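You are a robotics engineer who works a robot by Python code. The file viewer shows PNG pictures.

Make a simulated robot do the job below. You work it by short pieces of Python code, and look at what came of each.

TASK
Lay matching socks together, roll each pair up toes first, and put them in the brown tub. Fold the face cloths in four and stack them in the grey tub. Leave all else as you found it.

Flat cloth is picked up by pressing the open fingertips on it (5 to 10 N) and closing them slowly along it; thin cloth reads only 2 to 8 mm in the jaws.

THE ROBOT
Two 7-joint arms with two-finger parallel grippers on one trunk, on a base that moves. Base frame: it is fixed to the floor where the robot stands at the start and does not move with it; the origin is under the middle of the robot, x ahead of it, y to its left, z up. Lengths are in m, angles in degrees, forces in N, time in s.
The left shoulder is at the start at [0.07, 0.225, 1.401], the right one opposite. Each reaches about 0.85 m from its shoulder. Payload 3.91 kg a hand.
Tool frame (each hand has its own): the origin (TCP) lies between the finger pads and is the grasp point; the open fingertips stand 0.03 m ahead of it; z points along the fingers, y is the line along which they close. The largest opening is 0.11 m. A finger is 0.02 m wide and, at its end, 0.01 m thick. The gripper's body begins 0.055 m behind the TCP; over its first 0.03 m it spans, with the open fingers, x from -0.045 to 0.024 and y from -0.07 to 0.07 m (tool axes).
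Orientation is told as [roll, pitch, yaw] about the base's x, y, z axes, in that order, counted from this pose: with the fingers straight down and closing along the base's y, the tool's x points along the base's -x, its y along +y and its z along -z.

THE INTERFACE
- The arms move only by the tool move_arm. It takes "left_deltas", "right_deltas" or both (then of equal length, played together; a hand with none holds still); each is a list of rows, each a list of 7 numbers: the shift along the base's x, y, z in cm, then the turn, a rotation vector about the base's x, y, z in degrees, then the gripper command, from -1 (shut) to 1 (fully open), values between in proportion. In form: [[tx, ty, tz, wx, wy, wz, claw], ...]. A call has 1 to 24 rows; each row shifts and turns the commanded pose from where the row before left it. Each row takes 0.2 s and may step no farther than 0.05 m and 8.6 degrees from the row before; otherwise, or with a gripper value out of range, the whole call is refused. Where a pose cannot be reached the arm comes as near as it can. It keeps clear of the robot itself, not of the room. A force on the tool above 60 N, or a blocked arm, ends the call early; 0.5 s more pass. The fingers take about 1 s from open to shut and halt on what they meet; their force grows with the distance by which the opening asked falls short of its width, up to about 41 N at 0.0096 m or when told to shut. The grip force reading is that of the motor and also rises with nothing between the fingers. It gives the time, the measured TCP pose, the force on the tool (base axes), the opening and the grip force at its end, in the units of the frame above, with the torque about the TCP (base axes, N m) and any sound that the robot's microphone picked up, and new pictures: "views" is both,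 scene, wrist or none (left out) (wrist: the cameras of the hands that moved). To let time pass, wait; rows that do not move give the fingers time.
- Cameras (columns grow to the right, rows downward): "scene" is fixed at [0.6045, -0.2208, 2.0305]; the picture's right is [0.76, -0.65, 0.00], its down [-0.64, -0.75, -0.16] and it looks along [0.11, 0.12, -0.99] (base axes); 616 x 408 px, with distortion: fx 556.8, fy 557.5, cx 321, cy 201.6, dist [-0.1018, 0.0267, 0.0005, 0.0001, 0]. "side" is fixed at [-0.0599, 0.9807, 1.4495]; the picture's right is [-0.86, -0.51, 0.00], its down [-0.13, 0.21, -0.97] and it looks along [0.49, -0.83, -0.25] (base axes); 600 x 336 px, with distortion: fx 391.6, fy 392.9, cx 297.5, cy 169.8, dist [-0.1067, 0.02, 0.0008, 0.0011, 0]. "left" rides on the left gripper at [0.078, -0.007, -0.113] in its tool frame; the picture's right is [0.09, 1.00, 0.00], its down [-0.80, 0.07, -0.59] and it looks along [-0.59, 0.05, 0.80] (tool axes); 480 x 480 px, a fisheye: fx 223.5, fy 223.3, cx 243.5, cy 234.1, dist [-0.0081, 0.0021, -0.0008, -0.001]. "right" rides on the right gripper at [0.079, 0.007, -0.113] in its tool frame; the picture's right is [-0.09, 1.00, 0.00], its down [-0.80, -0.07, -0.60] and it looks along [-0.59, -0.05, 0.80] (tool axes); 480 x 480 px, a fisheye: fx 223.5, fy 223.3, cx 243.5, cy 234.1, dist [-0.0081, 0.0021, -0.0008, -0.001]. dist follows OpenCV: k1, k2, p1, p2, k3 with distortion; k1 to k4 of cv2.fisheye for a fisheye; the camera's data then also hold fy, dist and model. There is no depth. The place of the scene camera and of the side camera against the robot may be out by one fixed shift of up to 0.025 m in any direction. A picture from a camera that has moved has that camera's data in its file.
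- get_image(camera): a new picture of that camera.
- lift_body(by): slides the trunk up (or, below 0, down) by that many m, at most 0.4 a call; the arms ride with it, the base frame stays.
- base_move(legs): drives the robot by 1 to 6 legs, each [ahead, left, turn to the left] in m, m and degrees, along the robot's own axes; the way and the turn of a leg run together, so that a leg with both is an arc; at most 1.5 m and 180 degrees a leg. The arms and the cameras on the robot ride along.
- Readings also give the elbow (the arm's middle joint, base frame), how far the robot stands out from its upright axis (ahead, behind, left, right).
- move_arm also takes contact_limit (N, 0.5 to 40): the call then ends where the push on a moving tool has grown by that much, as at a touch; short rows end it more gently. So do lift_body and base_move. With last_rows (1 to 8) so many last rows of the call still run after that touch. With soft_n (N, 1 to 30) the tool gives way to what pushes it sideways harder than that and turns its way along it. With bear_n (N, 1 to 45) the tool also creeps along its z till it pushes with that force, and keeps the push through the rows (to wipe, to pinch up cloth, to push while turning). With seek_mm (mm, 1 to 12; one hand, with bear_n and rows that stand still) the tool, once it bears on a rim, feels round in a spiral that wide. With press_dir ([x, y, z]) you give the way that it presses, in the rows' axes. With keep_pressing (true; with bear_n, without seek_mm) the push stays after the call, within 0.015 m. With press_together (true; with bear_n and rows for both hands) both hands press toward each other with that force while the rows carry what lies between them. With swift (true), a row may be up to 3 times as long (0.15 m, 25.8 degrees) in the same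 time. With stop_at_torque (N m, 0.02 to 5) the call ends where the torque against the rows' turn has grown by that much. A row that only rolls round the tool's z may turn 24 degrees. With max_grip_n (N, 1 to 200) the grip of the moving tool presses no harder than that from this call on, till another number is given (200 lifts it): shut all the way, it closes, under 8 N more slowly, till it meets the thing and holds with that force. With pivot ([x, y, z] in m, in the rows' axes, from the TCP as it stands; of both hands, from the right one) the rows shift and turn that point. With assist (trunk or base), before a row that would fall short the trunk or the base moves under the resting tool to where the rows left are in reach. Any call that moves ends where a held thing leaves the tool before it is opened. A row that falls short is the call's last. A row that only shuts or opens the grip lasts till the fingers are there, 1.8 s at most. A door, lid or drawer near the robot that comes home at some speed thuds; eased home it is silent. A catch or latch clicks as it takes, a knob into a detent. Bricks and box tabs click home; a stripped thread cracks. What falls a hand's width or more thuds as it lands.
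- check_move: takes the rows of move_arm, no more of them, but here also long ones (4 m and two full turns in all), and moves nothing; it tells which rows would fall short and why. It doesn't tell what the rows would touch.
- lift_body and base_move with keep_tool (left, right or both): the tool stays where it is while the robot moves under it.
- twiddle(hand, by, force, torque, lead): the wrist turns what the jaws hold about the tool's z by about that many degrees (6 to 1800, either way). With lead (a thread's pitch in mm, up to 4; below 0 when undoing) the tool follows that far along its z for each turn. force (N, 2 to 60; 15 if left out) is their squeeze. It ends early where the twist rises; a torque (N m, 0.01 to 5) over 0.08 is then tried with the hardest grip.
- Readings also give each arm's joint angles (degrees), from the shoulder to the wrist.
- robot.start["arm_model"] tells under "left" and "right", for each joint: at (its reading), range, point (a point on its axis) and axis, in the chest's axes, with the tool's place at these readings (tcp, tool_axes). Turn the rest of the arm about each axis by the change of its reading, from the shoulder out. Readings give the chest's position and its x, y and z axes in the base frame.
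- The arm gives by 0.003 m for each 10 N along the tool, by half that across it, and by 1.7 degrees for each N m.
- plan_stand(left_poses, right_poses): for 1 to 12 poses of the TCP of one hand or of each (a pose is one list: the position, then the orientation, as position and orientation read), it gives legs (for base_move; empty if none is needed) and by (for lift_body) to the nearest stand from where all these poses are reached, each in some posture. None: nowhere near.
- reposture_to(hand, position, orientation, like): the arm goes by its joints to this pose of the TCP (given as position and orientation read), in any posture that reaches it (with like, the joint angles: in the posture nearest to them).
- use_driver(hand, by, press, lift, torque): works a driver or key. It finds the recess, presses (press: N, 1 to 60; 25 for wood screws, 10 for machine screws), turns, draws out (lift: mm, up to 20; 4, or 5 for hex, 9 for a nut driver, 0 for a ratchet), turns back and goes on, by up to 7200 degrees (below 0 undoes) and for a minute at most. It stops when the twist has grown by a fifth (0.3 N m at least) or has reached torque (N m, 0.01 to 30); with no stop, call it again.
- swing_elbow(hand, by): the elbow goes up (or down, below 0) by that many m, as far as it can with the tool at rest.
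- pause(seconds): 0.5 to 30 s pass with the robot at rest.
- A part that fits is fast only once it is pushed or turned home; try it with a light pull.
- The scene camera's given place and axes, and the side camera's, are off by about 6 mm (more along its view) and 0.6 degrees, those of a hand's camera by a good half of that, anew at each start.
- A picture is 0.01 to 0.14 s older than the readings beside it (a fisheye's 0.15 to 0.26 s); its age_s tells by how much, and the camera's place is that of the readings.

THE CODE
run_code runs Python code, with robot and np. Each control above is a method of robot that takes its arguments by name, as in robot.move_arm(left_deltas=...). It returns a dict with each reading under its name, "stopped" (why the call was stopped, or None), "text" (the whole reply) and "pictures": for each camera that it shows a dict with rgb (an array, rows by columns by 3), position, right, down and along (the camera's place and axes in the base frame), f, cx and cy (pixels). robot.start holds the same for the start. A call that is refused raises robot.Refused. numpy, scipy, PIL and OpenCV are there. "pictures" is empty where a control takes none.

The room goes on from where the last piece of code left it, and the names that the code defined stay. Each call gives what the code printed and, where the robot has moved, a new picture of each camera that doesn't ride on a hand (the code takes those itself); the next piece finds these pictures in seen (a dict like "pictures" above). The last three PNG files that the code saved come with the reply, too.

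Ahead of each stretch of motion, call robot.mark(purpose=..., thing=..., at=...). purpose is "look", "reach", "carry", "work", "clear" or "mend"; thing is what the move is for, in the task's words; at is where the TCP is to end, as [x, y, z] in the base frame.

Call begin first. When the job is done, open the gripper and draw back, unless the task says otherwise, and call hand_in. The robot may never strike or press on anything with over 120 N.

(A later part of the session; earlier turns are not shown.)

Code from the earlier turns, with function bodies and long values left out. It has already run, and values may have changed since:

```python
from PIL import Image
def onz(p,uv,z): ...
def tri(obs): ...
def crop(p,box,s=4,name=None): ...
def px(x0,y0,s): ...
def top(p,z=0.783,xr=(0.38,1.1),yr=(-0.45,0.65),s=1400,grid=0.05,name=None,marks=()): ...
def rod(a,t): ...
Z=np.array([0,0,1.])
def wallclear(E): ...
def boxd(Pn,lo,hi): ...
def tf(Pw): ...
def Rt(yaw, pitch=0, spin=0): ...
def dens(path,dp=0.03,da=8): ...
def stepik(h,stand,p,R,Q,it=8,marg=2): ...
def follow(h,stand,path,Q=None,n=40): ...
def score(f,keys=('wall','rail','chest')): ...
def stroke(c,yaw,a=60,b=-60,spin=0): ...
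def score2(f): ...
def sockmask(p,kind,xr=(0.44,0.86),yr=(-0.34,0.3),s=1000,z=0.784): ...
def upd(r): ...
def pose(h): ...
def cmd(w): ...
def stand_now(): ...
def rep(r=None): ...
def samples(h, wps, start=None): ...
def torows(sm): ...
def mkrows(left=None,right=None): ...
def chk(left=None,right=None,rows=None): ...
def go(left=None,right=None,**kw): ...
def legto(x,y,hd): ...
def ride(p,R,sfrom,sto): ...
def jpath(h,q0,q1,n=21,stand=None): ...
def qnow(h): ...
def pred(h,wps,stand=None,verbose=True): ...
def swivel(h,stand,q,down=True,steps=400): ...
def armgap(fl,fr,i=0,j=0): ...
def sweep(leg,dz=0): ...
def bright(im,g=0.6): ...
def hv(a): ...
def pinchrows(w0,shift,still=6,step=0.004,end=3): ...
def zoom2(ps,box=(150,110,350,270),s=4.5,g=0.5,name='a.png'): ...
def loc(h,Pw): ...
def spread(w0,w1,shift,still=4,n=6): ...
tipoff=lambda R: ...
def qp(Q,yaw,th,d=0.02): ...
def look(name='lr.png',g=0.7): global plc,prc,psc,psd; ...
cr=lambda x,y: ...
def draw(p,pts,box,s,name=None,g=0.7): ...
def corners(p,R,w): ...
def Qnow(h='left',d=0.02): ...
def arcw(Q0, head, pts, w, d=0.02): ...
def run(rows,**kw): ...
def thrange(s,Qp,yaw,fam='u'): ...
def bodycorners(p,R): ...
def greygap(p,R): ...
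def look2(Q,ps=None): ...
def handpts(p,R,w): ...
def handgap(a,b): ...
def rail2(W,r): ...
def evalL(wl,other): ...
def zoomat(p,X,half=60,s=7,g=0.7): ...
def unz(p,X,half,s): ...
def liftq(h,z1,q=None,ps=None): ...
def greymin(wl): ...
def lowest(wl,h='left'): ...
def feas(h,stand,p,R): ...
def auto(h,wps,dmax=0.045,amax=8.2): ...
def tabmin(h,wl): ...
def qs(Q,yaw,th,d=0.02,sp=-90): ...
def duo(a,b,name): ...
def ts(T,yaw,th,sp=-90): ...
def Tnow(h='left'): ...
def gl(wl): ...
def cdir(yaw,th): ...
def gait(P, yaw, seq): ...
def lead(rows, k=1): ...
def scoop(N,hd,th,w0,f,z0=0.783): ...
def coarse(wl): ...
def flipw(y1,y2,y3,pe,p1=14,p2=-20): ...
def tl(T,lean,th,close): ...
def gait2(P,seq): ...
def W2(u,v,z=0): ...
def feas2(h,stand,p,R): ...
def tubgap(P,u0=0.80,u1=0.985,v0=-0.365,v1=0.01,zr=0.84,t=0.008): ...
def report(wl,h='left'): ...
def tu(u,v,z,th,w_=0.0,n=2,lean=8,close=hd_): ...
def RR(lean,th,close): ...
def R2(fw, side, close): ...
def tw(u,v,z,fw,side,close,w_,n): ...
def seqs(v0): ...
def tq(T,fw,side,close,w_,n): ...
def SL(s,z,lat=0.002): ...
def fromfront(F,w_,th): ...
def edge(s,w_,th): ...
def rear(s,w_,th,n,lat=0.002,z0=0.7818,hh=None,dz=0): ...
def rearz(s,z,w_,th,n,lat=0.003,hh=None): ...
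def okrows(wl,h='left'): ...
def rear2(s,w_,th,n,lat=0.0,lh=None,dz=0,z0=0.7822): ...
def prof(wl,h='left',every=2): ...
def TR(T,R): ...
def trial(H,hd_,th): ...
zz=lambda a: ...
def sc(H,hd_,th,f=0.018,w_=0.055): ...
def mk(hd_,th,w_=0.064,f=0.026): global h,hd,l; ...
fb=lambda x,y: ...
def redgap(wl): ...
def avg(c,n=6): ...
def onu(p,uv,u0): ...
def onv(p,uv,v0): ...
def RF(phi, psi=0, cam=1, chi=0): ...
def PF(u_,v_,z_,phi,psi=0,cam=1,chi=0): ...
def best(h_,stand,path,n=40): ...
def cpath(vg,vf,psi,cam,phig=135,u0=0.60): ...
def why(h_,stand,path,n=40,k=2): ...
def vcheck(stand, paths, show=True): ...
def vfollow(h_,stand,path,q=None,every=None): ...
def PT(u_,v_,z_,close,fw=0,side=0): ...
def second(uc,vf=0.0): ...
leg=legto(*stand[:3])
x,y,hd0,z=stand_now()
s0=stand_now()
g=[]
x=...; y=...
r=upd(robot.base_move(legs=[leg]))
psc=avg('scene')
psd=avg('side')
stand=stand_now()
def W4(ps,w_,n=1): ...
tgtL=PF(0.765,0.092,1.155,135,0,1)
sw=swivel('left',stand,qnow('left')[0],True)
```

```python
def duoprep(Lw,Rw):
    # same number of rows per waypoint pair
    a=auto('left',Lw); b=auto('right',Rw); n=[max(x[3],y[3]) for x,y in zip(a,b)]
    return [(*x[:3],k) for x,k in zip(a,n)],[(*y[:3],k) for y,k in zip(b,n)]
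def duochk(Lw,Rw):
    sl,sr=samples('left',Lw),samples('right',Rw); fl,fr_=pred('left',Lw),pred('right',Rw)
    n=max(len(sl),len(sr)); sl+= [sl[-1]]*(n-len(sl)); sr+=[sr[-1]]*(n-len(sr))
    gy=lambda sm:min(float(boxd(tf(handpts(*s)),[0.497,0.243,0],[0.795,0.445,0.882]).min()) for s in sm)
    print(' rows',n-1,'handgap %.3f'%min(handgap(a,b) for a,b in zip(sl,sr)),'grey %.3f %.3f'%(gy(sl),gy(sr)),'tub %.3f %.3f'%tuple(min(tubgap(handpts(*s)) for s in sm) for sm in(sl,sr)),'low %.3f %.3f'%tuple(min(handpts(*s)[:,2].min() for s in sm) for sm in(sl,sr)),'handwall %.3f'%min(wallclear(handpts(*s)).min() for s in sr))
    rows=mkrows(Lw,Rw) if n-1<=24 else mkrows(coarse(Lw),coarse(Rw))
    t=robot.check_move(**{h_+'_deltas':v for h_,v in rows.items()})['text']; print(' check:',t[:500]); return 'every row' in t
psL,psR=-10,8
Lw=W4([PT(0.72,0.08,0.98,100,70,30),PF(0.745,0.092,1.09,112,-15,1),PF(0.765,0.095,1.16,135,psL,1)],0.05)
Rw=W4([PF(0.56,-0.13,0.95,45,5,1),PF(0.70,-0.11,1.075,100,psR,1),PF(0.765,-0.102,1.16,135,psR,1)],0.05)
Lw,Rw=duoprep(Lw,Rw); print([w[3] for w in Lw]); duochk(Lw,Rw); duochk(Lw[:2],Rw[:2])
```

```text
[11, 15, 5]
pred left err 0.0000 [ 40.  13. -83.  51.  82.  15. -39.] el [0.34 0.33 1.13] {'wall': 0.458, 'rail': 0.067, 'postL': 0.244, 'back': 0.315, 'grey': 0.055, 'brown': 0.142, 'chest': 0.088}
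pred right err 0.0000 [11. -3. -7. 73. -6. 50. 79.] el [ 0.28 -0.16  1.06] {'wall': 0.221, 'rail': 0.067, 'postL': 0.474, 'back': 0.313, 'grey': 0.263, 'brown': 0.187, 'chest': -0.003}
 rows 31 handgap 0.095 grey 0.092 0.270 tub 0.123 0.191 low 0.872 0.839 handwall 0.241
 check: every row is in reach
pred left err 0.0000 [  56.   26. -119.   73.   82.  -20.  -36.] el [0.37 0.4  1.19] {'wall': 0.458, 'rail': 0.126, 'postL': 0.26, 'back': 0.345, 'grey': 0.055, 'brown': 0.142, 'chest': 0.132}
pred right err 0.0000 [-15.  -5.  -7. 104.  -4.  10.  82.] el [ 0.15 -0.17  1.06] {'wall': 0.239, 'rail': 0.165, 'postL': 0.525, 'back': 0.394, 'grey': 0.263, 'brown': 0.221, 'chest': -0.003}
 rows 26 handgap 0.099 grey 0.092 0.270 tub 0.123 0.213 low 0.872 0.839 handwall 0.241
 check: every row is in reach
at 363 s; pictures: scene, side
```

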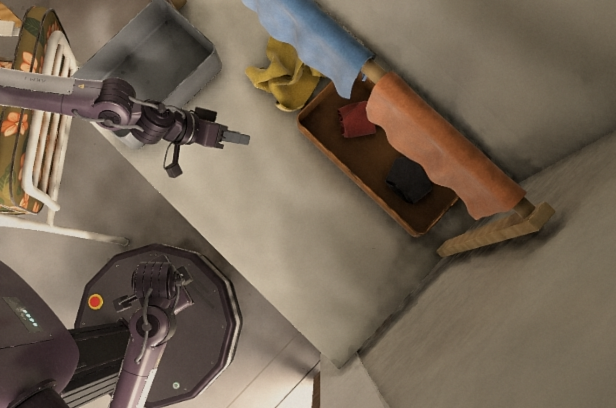

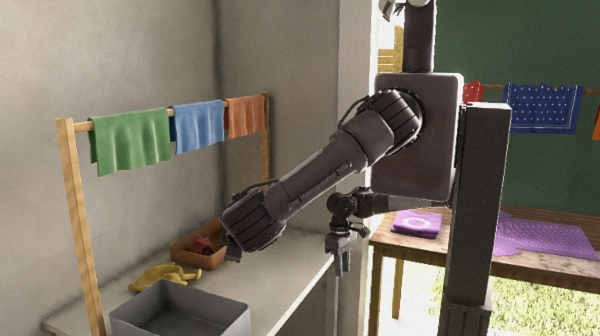

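```python
robot.mark(purpose='reach',thing='blue face cloth: front hem corners',at=Lw[-1][0].round(3).tolist())
go(left=Lw,right=Rw); look()
print(tf(Tnow('left')),tf(Tnow('right')))
```

```text
text: ["left joints allow a turn about the tool's z of: [130.0, -280.0]", "right joints allow a turn about the tool's z of: [60.0, -310.0]", 'stops so far: 1, the hardest at 101 N']
  left [0.7288, 0.1793, 1.1377] [134.7, 7.0, -91.1] F [-0.8, 1.3, 1.3] w 0.051 g 0.0 q [37.6, 14.3, -78.1, 55.0, 79.5, 19.3, -42.1] el [0.337, 0.332, 1.12]
  right [0.7502, -0.0257, 1.1387] [135.0, -5.7, -78.2] F [3.2, -2.0, 2.1] w 0.051 g 0.0 q [9.9, -1.5, -10.8, 74.7, -0.2, 50.1, 82.5] el [0.277, -0.17, 1.06]
  t 370.9 stand (0.1119, 0.0266, 6.2, 1.3513)
[0.7647 0.0943 1.1586] [ 0.7639 -0.1024  1.1598]
at 371 s; pictures: scene, side, lr.png
```

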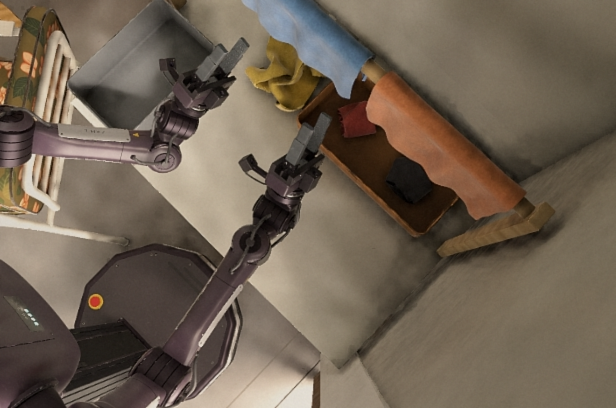

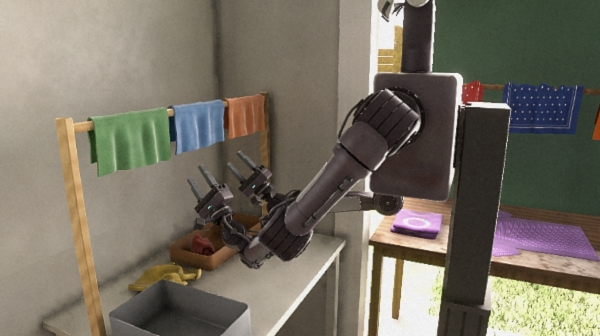

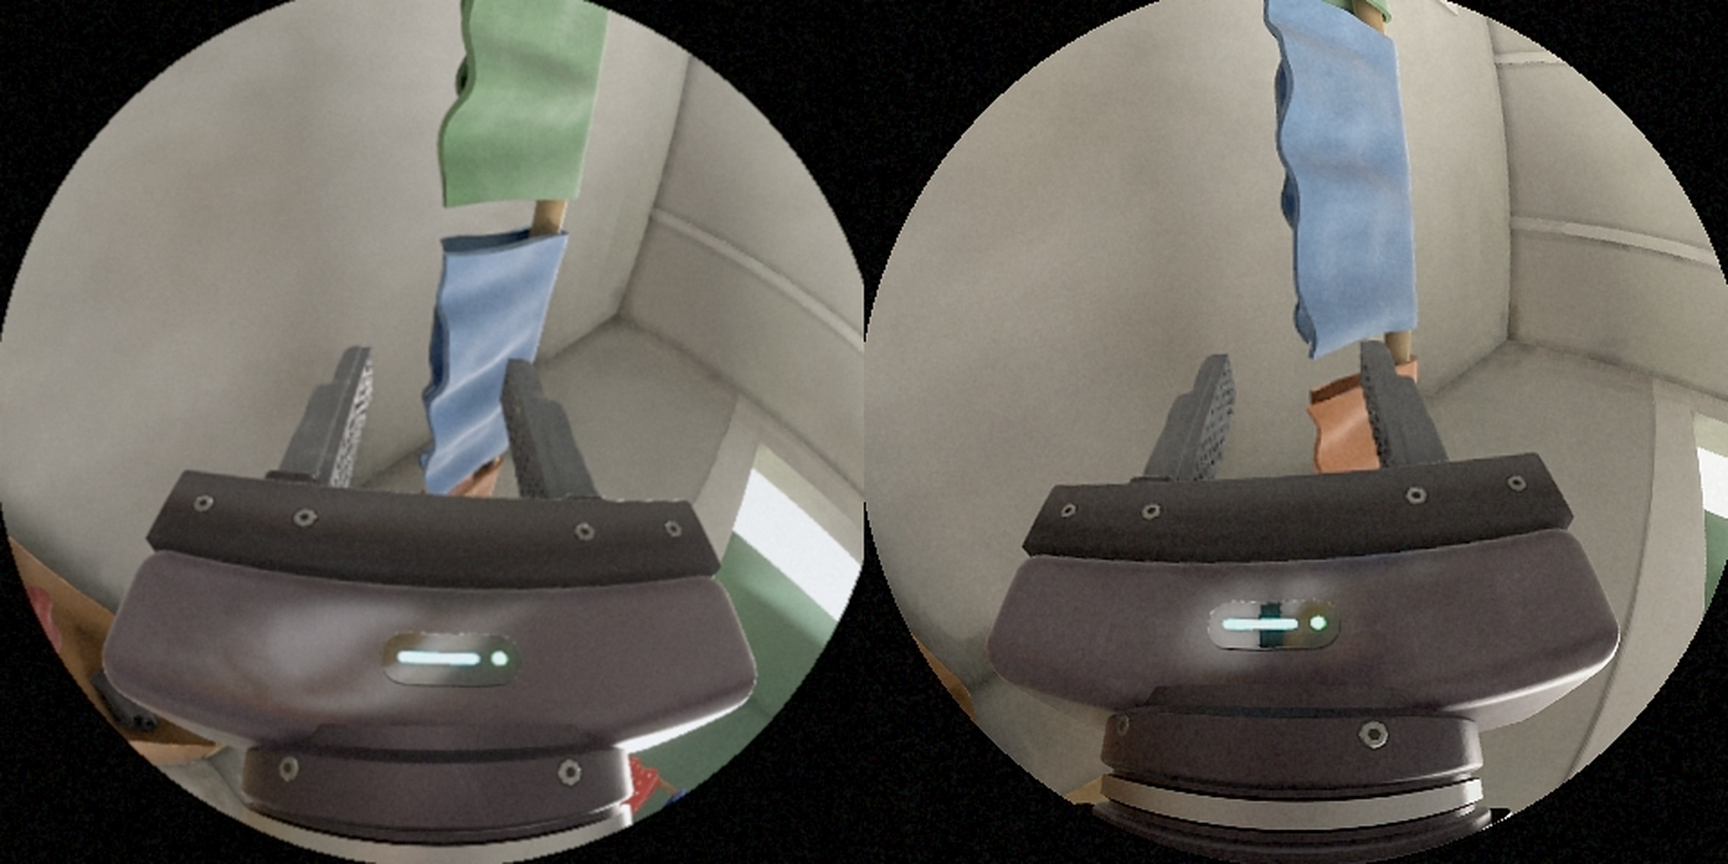

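```python
plc=avg('left',3); prc=avg('right',3); psc=avg('scene',3); psd=avg('side',3)
a=bright(np.asarray(crop(plc,(215,100,335,290),4.5)),0.8); b=bright(np.asarray(crop(prc,(200,0,320,230),3.7)),0.8); c=bright(np.asarray(crop(psd,(160,92,240,162),9)),0.8)
W_=np.zeros((860,1720,3),np.uint8); W_[:a.shape[0],:a.shape[1]]=a; W_[:b.shape[0],545:545+b.shape[1]]=b; W_[:c.shape[0],1000:1000+c.shape[1]]=c
Image.fromarray(W_).save('a.png')
Image.fromarray(bright(np.asarray(crop(psc,(230,0,400,130),7)),0.8)).save('b.png')
```

```text
at 371 s; pictures: a.png, b.png
```

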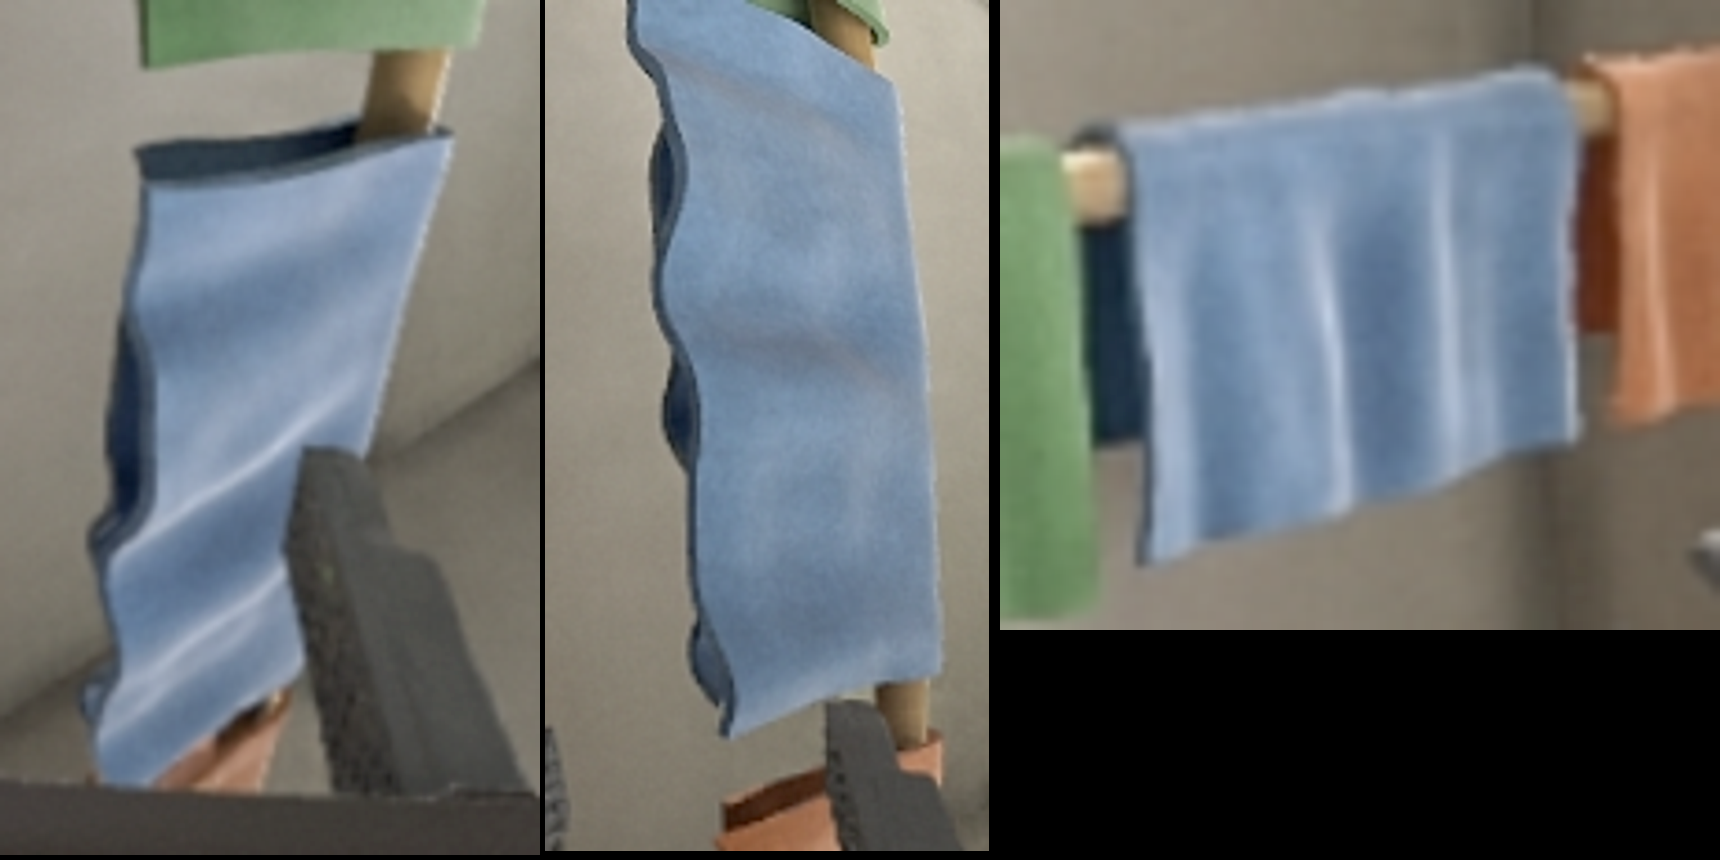

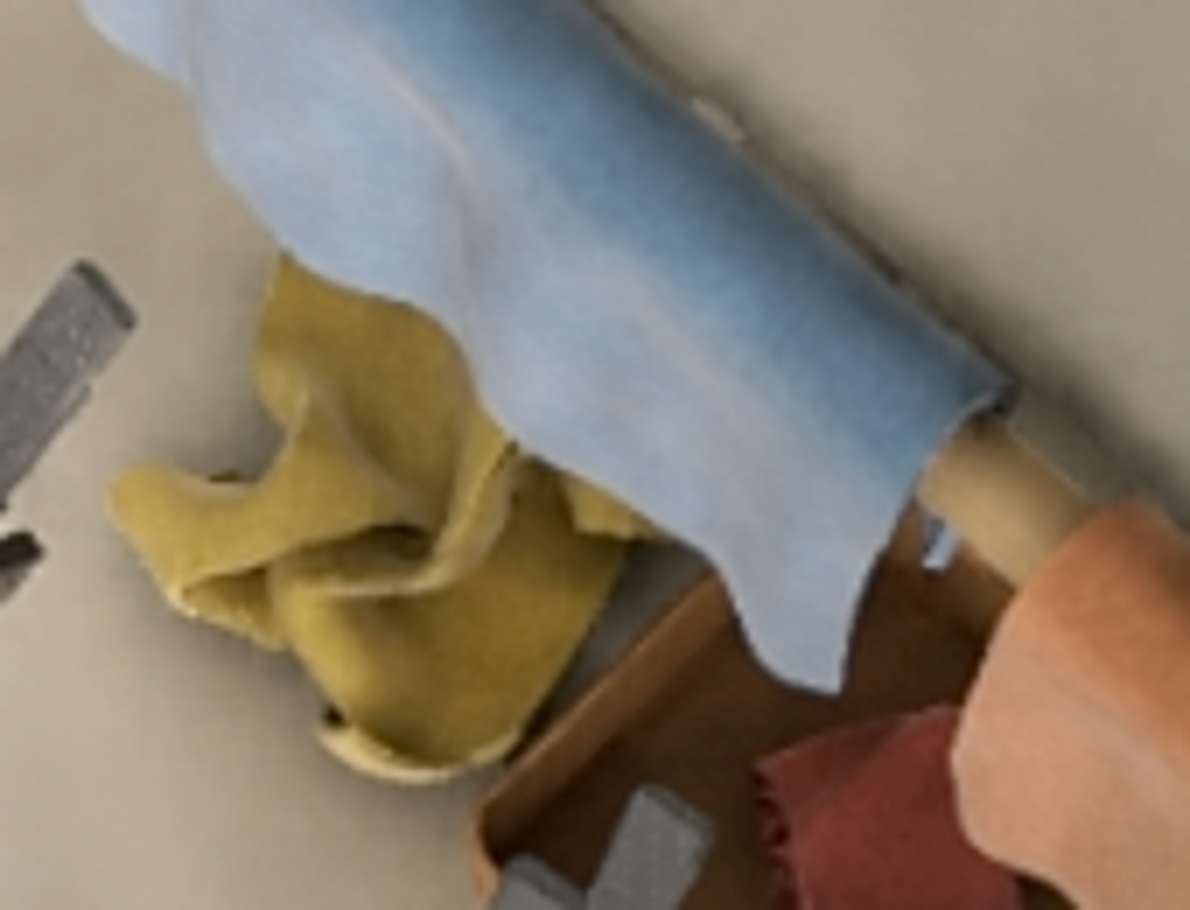

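```python
fl_=px(215,100,4.5); fr_=lambda x,y:px(200,0,3.7)(x-545,y); fs_=lambda x,y:px(160,92,9)(x-1000,y); fc_=px(230,0,7)
def T3(obs): X,e=tri(obs); return tf(X).round(4),e
print('front L',T3([(plc,fl_(146,181)),(psd,fs_(1146,566))]))
print('back L',T3([(plc,fl_(137,152)),(psd,fs_(1097,445))]))
print('front R',T3([(prc,fr_(731,737)),(psc,fc_(838,693)),(psd,fs_(1577,440))]))
print('front R',T3([(prc,fr_(731,737)),(psc,fc_(838,693))]))
print('green R',T3([(plc,fl_(146,67)),(psd,fs_(1095,615))]))
for uv in [(145,215),(140,260),(133,305),(147,350)]: print(tf(onz(plc,fl_(*uv),1.208)).round(3))
for uv in [(800,688),(760,662),(735,605),(715,565)]: print(tf(onz(psc,fc_(*uv),1.208)).round(3))
```

```text
front L (array([0.8128, 0.1177, 1.2094]), [array([-0.1, -0.3]), array([ 0.1, -0. ])])
back L (array([0.8455, 0.1043, 1.2433]), [array([1.2, 1.6]), array([-0.7,  0.2])])
front R (array([ 0.8105, -0.1235,  1.213 ]), [array([-4.6,  0.4]), array([-1.7, -0. ]), array([ 0.7, -1.1])])
front R (array([ 0.8105, -0.1261,  1.2198]), [array([0.1, 0.8]), array([-0.3, -0.5])])
green R (array([0.8086, 0.1458, 1.2003]), [array([-1. , -1.2]), array([ 0.5, -0.2])])
[[0.81  0.111 1.208]]
[[0.81  0.1   1.208]]
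[[0.811 0.089 1.208]]
[[0.805 0.08  1.208]]
[[ 0.809 -0.117  1.208]]
[[ 0.807 -0.107  1.208]]
[[ 0.813 -0.093  1.208]]
[[ 0.817 -0.083  1.208]]
at 371 s; pictures: none, as the robot has not moved
```

```python
Lw=W4([PF(0.816,0.096,1.231,135,psL,1)],0.05,3); Rw=W4([PF(0.813,-0.103,1.236,135,psR,1)],0.05,3)
Lw,Rw=duoprep(Lw,Rw); assert duochk(Lw,Rw)
robot.mark(purpose='reach',thing='blue face cloth: front hem corners',at=Lw[-1][0].round(3).tolist())
go(left=Lw,right=Rw); look()
print(tf(Tnow('left')),tf(Tnow('right')))
```

```text
pred left err 0.0000 [ 46.  15. -76.  56.  71.  14. -43.] el [0.37 0.34 1.15] {'wall': 0.507, 'rail': -0.011, 'postL': 0.221, 'back': 0.264, 'grey': 0.091, 'brown': 0.202, 'chest': 0.084}
pred right err 0.0000 [19. -2. -9. 74. -0. 40. 84.] el [ 0.32 -0.16  1.08] {'wall': 0.203, 'rail': -0.008, 'postL': 0.462, 'back': 0.265, 'grey': 0.304, 'brown': 0.187, 'chest': 0.025}
 rows 3 handgap 0.094 grey 0.133 0.300 tub 0.199 0.190 low 0.975 0.975 handwall 0.268
 check: every row is in reach
  text: ["left joints allow a turn about the tool's z of: [130.0, -280.0]", "right joints allow a turn about the tool's z of: [40.0, -320.0]", 'stops so far: 1, the hardest at 101 N']
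  left [0.7805, 0.1869, 1.211] [134.7, 6.9, -91.1] F [-1.6, 1.8, 1.6] w 0.051 g 0.1 q [42.9, 16.3, -70.0, 61.1, 66.7, 18.1, -47.8] el [0.357, 0.346, 1.141]
  right [0.8001, -0.0213, 1.2151] [134.5, -5.5, -78.2] F [2.0, -2.8, 1.3] w 0.051 g 0.0 q [18.6, -2.5, -9.5, 76.3, -0.8, 39.4, 83.3] el [0.319, -0.161, 1.074]
  t 372.1 stand (0.1119, 0.0266, 6.2, 1.3512)
[0.8169 0.0963 1.2319] [ 0.8142 -0.1035  1.236 ]
at 372 s; pictures: scene, side, lr.png
```

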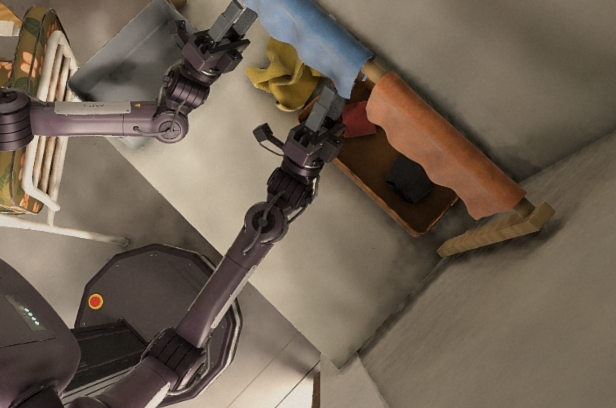

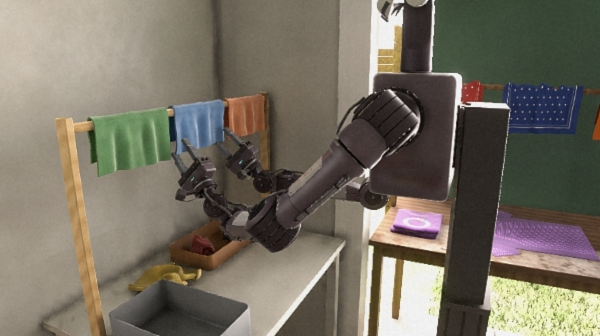

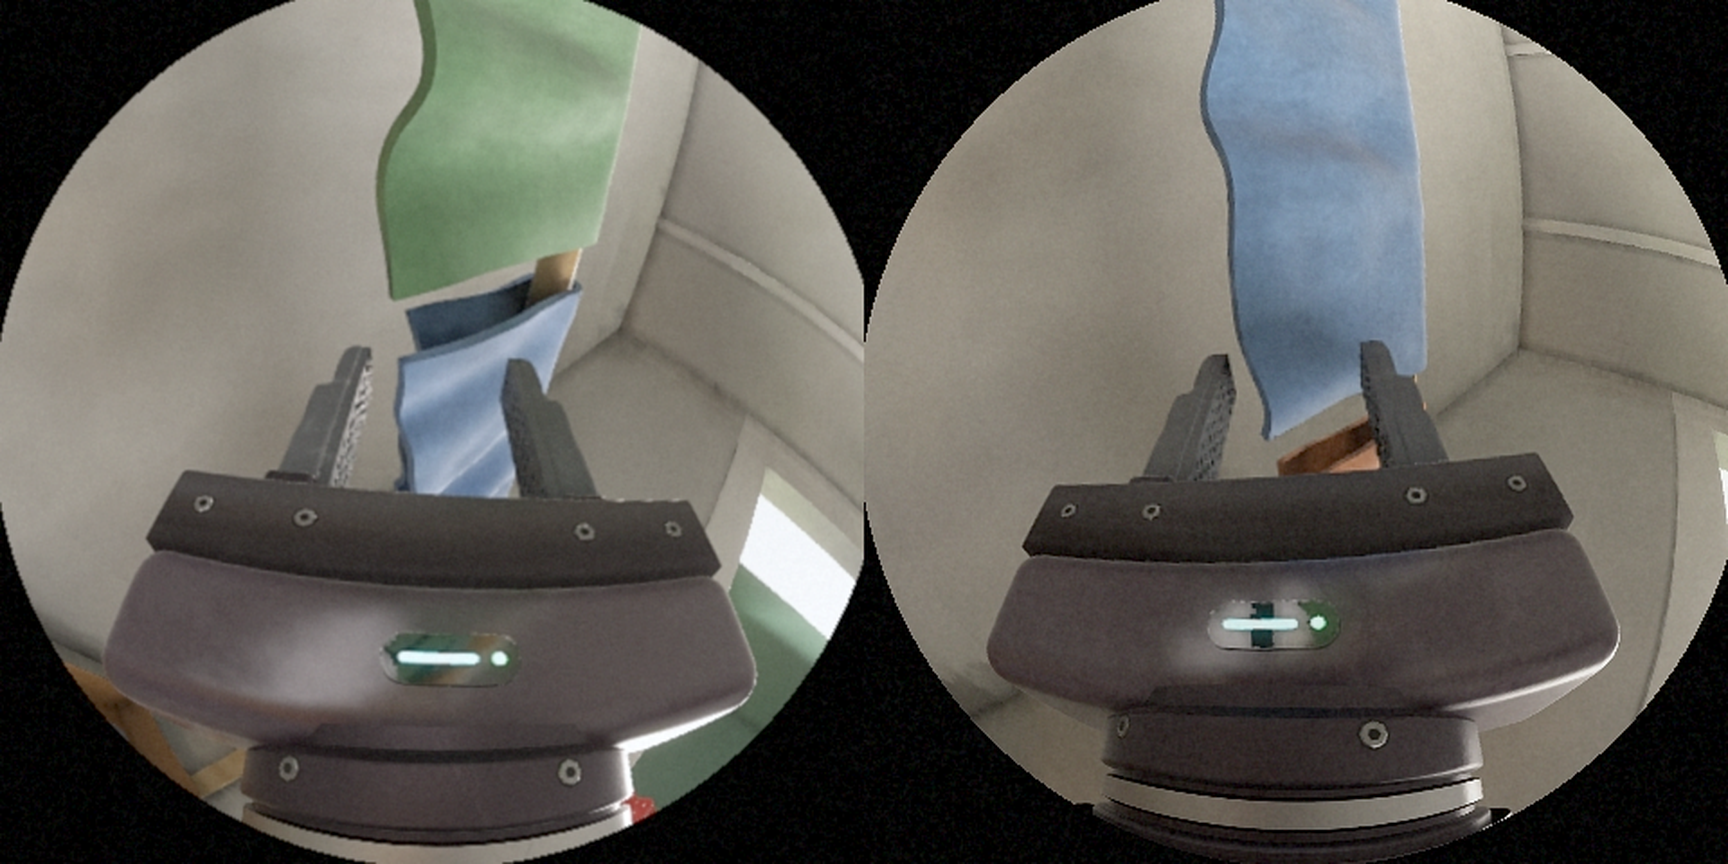

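```python
print(onu(prc,px(-480,0,1.8)(1268,437),0.8105).round(4), onu(plc,px(0,0,1.8)(400,358),0.8128).round(4))
robot.mark(purpose='reach',thing='blue face cloth: grip the hem corners',at=pose('left')[0].round(3).tolist())
rows=[[0,0,0,0,0,0,cmd(w)] for w in (0.03,0.012)]+[[0,0,0,0,0,0,-1.]]
run({'left':rows,'right':rows}); look()
```

```text
[ 0.8105 -0.1248  1.2172] [0.8128 0.1169 1.2096]
  text: ["left joints allow a turn about the tool's z of: [130.0, -280.0]", "right joints allow a turn about the tool's z of: [40.0, -310.0]", 'stops so far: 1, the hardest at 101 N']
  left [0.7801, 0.1871, 1.2101] [134.4, 6.9, -90.6] F [-1.3, 2.0, 1.8] w 0.0037 g 6.9 q [42.7, 16.4, -70.0, 61.4, 66.8, 17.6, -48.4] el [0.356, 0.346, 1.14]
  right [0.7998, -0.021, 1.2152] [134.2, -5.5, -78.1] F [2.3, -2.8, 1.5] w 0.0037 g 8.1 q [18.4, -2.5, -9.5, 76.7, -0.8, 39.0, 83.2] el [0.318, -0.161, 1.073]
  t 379.1 stand (0.1119, 0.0266, 6.2, 1.3512)
at 379 s; pictures: scene, side, lr.png
```

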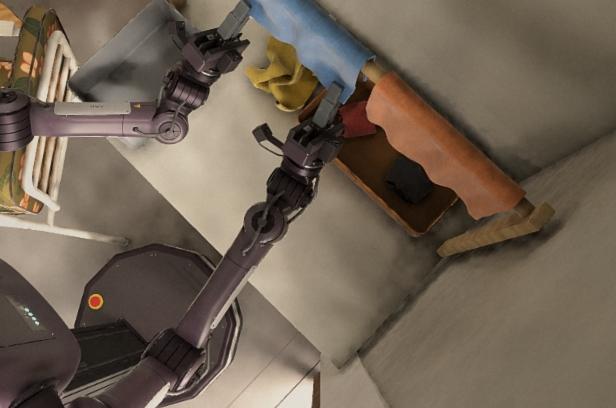

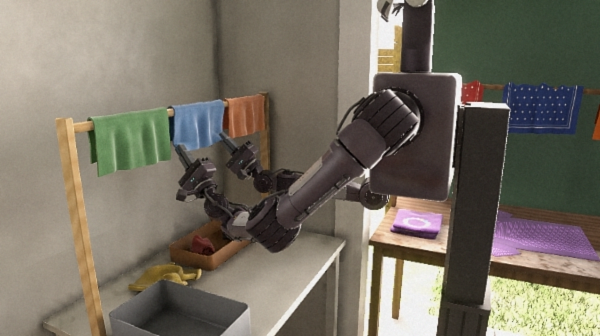

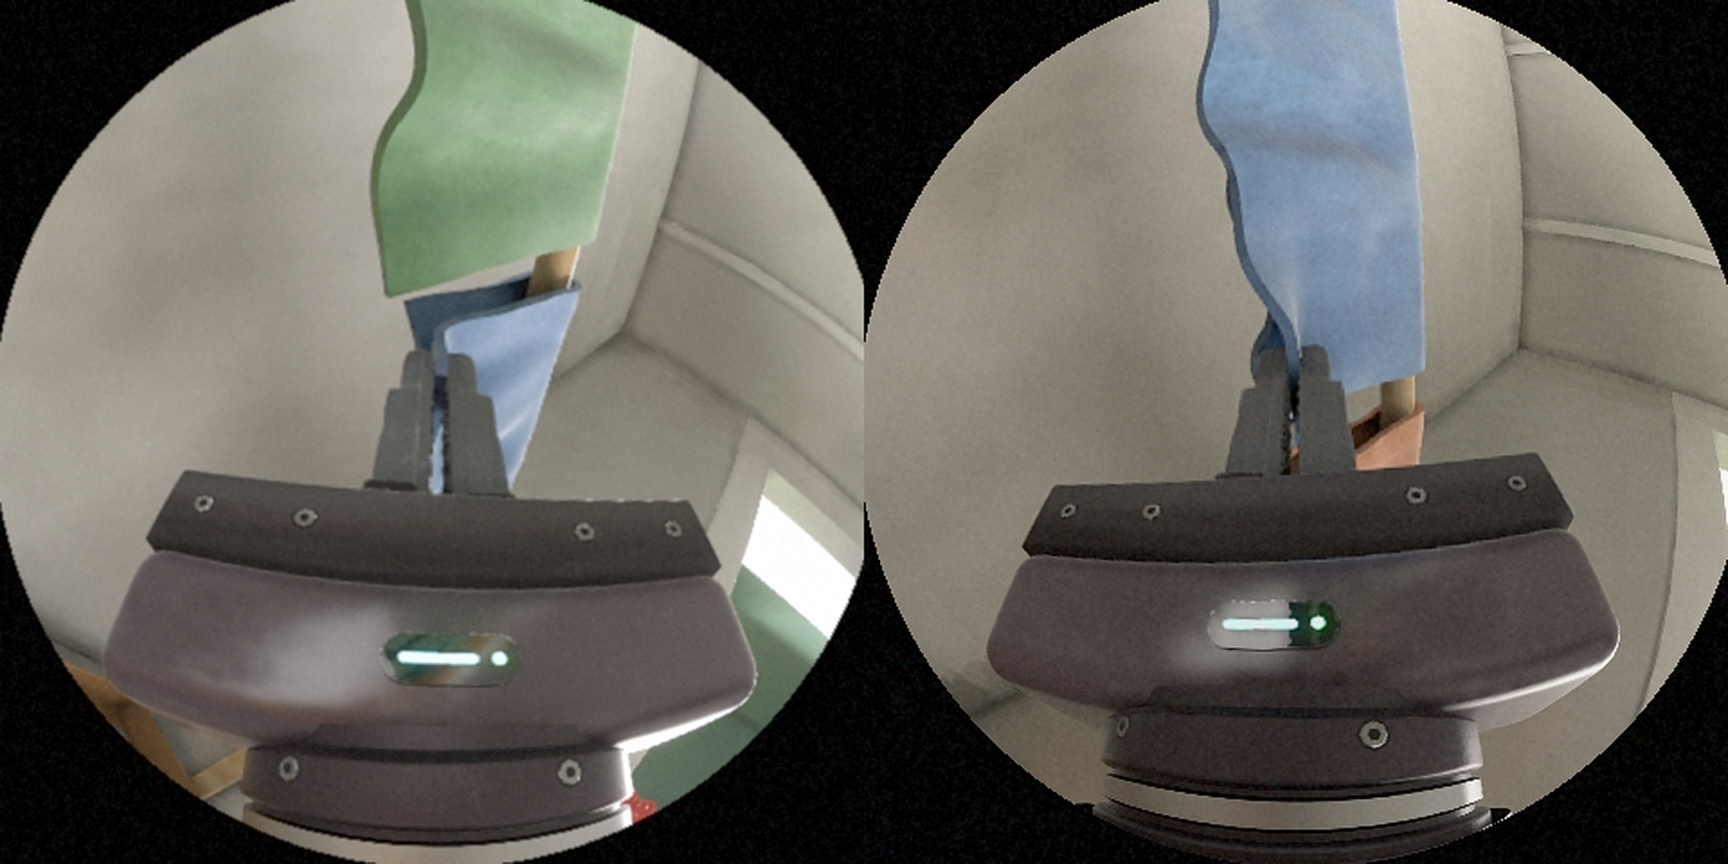

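```python
def both(u_,vc,z_,phi,d,w_=0,n=1,dzr=0,du=0,chi=0,pl=None,pr=None):
    pl=psL if pl is None else pl; pr=psR if pr is None else pr
    c,s=np.cos(np.radians(chi)),np.sin(np.radians(chi))
    return (*PF(u_-d*s+du,vc+d*c,z_,phi,pl,1,chi),w_,n),(*PF(u_+d*s-du,vc-d*c,z_+dzr,phi,pr,1,chi),w_,n)
def zipw(seq): return duoprep([a for a,b in seq],[b for a,b in seq])
seq=[both(0.785,-0.004,1.215,124,0.1,n=2,dzr=0.003),both(0.735,-0.006,1.18,102,0.1,n=3),both(0.69,-0.012,1.13,78,0.101,n=3),both(0.65,-0.02,1.075,60,0.102,n=3)]
Lw,Rw=zipw(seq); assert duochk(Lw,Rw)
robot.mark(purpose='carry',thing='blue face cloth off the rail to the table',at=Lw[-1][0].round(3).tolist())
go(left=Lw,right=Rw); look()
print(tf(Tnow('left')),tf(Tnow('right')))
```

```text
pred left err 0.0000 [ 25.  43. -61. 124.  20. -61. -41.] el [0.24 0.46 1.15] {'wall': 0.494, 'rail': -0.012, 'postL': 0.221, 'back': 0.263, 'grey': 0.142, 'brown': 0.247, 'chest': 0.098}
pred right err 0.0000 [-15.  -5. -10. 128.   5. -53.  84.] el [ 0.14 -0.17  1.06] {'wall': 0.204, 'rail': -0.009, 'postL': 0.462, 'back': 0.265, 'grey': 0.349, 'brown': 0.229, 'chest': 0.016}
 rows 11 handgap 0.096 grey 0.196 0.342 tub 0.250 0.241 low 1.048 1.053 handwall 0.249
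 check: every row is in reach
  text: ["left joints allow a turn about the tool's z of: [260.0, -150.0]", "right joints allow a turn about the tool's z of: [0.0, -360.0]", 'stops so far: 1, the hardest at 101 N']
  left [0.611, 0.1541, 1.0902] [60.6, -5.3, -92.7] F [-0.2, 0.2, 1.6] w 0.0037 g 6.9 q [24.7, 43.7, -61.7, 125.5, 22.3, -61.3, -42.3] el [0.244, 0.463, 1.147]
  right [0.6336, -0.0576, 1.0905] [60.5, 3.8, -76.5] F [0.2, -1.2, 0.9] w 0.0037 g 7.8 q [-16.3, -4.6, -10.6, 129.2, 4.8, -52.9, 83.8] el [0.14, -0.168, 1.059]
  t 382.6 stand (0.1119, 0.0266, 6.2, 1.3513)
[0.6497 0.0818 1.0755] [ 0.6494 -0.1214  1.0758]
at 385 s; pictures: scene, side, lr.png
```

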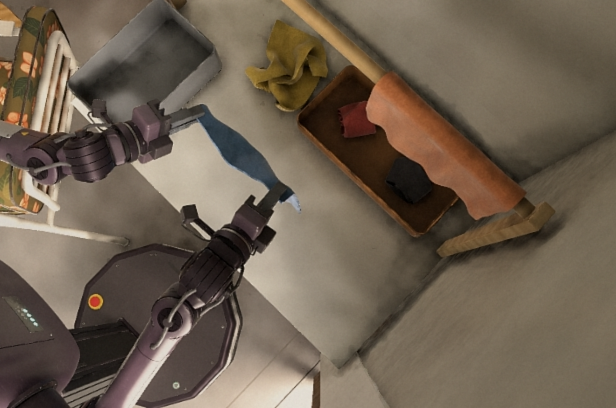

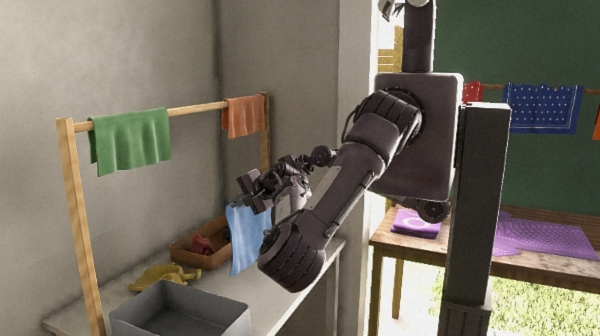

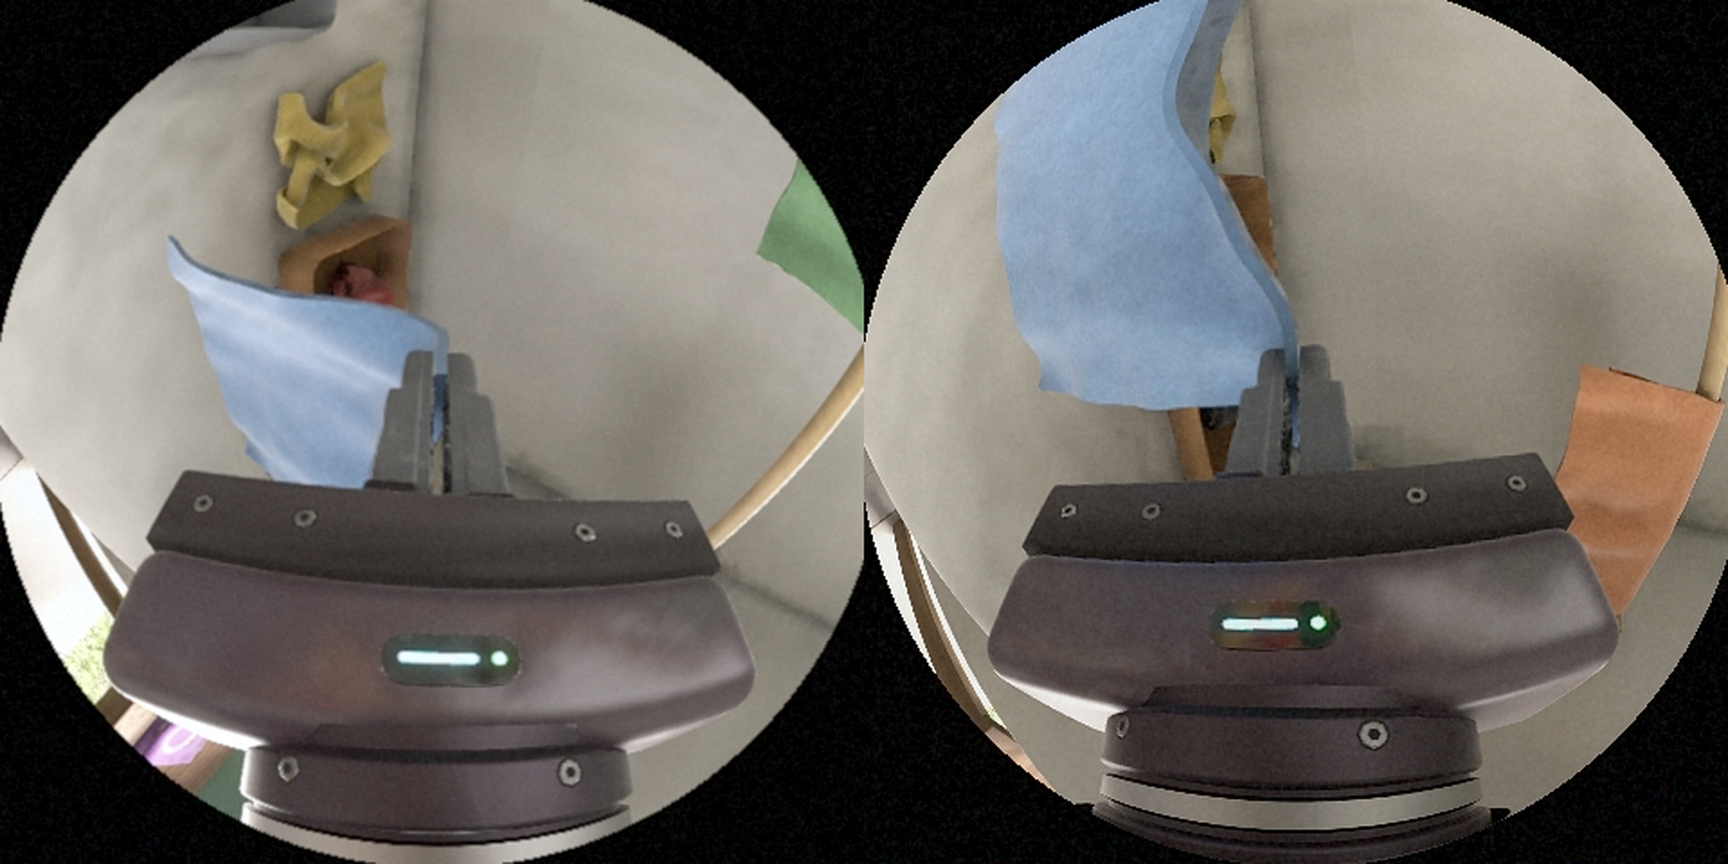

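```python
a=bright(np.asarray(crop(psd,(210,185,290,290),8)),0.8); b=bright(np.asarray(crop(psc,(180,90,320,230),6)),0.8)
Image.fromarray(np.hstack([a,b])).save('a.png')
fL=px(0,0,1.8); fR=px(-480,0,1.8)
print('bot L',T3([(plc,fL(170,237)),(psd,(230.5,277))]))
print('bot R',T3([(prc,fR(1040,388)),(psc,(299.5,212))]))
print('bot R',T3([(prc,fR(1040,388)),(plc,fL(247,453))]))
```

```text
bot L (array([0.6599, 0.0945, 0.8396]), [array([-0.,  0.]), array([-0., -0.])])
bot R (array([ 0.6492, -0.1502,  0.8224]), [array([ 4.2, -6.3]), array([-0.9,  5.3])])
bot R (array([ 0.6467, -0.1488,  0.849 ]), [array([ 9.4, -4.9]), array([-6.8,  4.3])])
at 385 s; pictures: a.png
```

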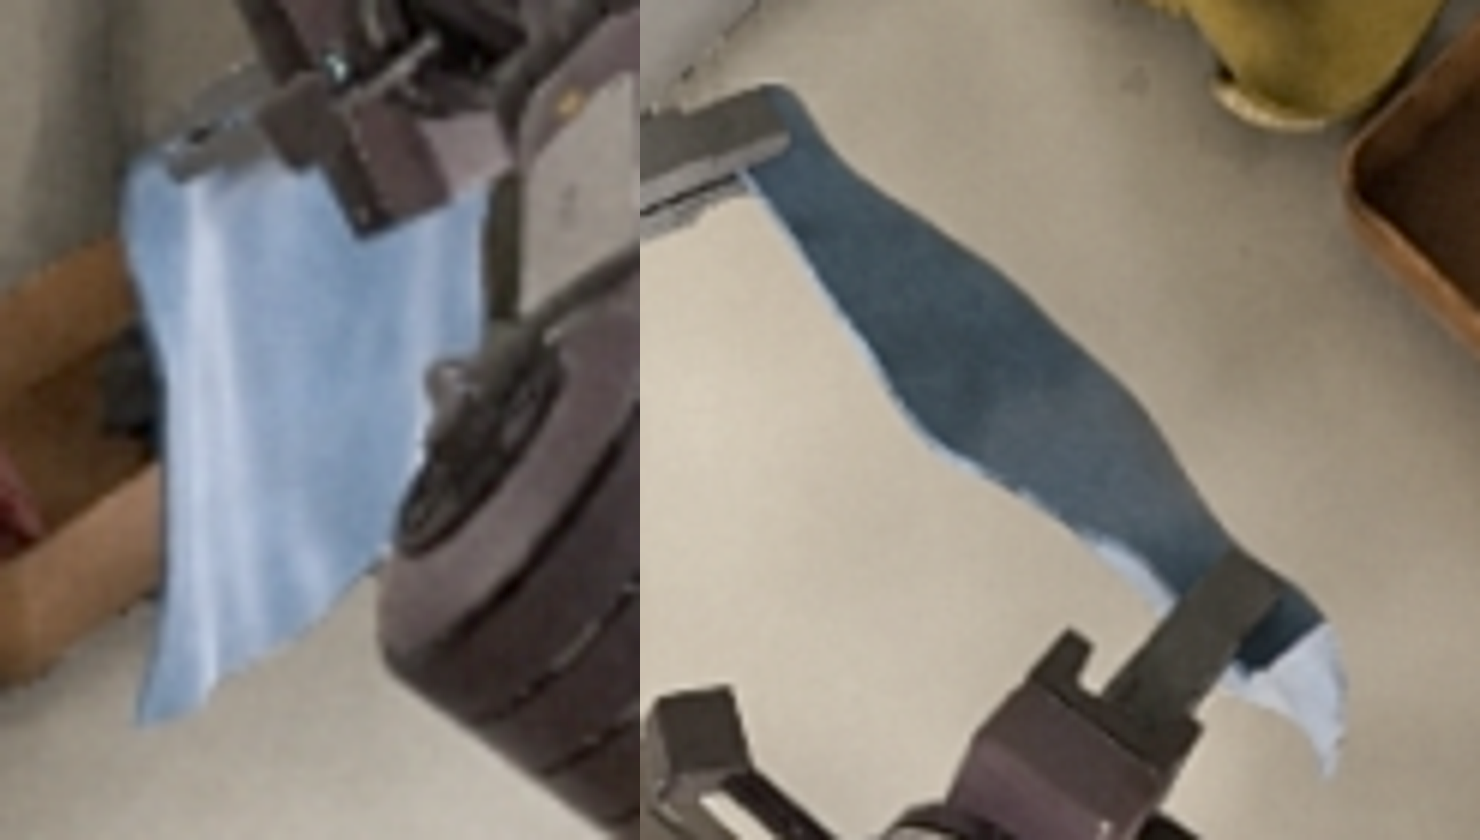

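```python
vc=-0.025; d=0.1065
seq=[both(0.61,vc,1.04,55,d,n=2),both(0.612,vc,1.018,54,d,n=1),both(0.66,vc,0.985,53,d,n=2),both(0.715,vc,0.94,52,d,n=2),both(0.75,vc,0.905,50,d,n=2)]
seq2=[both(0.715,vc,0.893,50,d,n=1),both(0.675,vc,0.86,50,d,n=2),both(0.64,vc,0.82,52,d,n=2),both(0.62,vc,0.80,52,d,n=2)]
Lw,Rw=zipw(seq+seq2); assert duochk(Lw,Rw)
Lw,Rw=zipw(seq)
robot.mark(purpose='work',thing='blue face cloth: lay its lower half on the table',at=Lw[-1][0].round(3).tolist())
go(left=Lw,right=Rw); look()
print(tf(Tnow('left')),tf(Tnow('right')))
def topuv(p,z=0.785,ur=(0.52,0.82),vr=(-0.22,0.18),s=2800,grid=0.02,marks=()):
    # top view in the table frame
    q=dict(p); Rz=rod(Z,-np.radians(6.2))
    for k in('position','right','down','along'): q[k]=Rz@np.array(p[k])
    return top(q,z=z,xr=ur,yr=vr,s=s,grid=grid,marks=marks)
Image.fromarray(bright(np.hstack([topuv(psc,s=2200),topuv(prc,s=2200)]),0.8)).save('a.png')
```

```text
pred left err 0.0000 [ 14.  29. -70.  85.  28. -32. -39.] el [0.21 0.4  1.09] {'wall': 0.494, 'rail': 0.167, 'postL': 0.267, 'back': 0.333, 'grey': 0.029, 'brown': 0.121, 'chest': 0.097}
pred right err 0.0000 [-18.  -5.  -2.  90.  -5. -21.  87.] el [ 0.13 -0.17  1.06] {'wall': 0.222, 'rail': 0.167, 'postL': 0.509, 'back': 0.333, 'grey': 0.288, 'brown': 0.101, 'chest': 0.013}
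 rows 16 handgap 0.102 grey 0.034 0.294 tub 0.103 0.079 low 0.789 0.790 handwall 0.240
 check: every row is in reach
  text: ["left joints allow a turn about the tool's z of: [230.0, -120.0]", "right joints allow a turn about the tool's z of: [0.0, -360.0]", 'stops so far: 1, the hardest at 101 N']
  left [0.715, 0.1647, 0.9234] [50.7, -6.1, -91.6] F [0.0, -2.3, 0.7] w 0.0037 g 6.9 q [26.2, 26.7, -54.9, 85.6, 0.9, -42.3, -32.2] el [0.279, 0.392, 1.109]
  right [0.7385, -0.056, 0.9233] [50.6, 5.2, -77.7] F [0.0, -1.3, 1.8] w 0.0037 g 8.2 q [2.7, -6.1, -1.6, 88.8, -3.9, -41.3, 89.0] el [0.237, -0.153, 1.054]
  t 390.0 stand (0.1119, 0.0266, 6.2, 1.351)
[0.7513 0.0814 0.9045] [ 0.751  -0.1313  0.9043]
at 390 s; pictures: scene, side, lr.png, a.png
```

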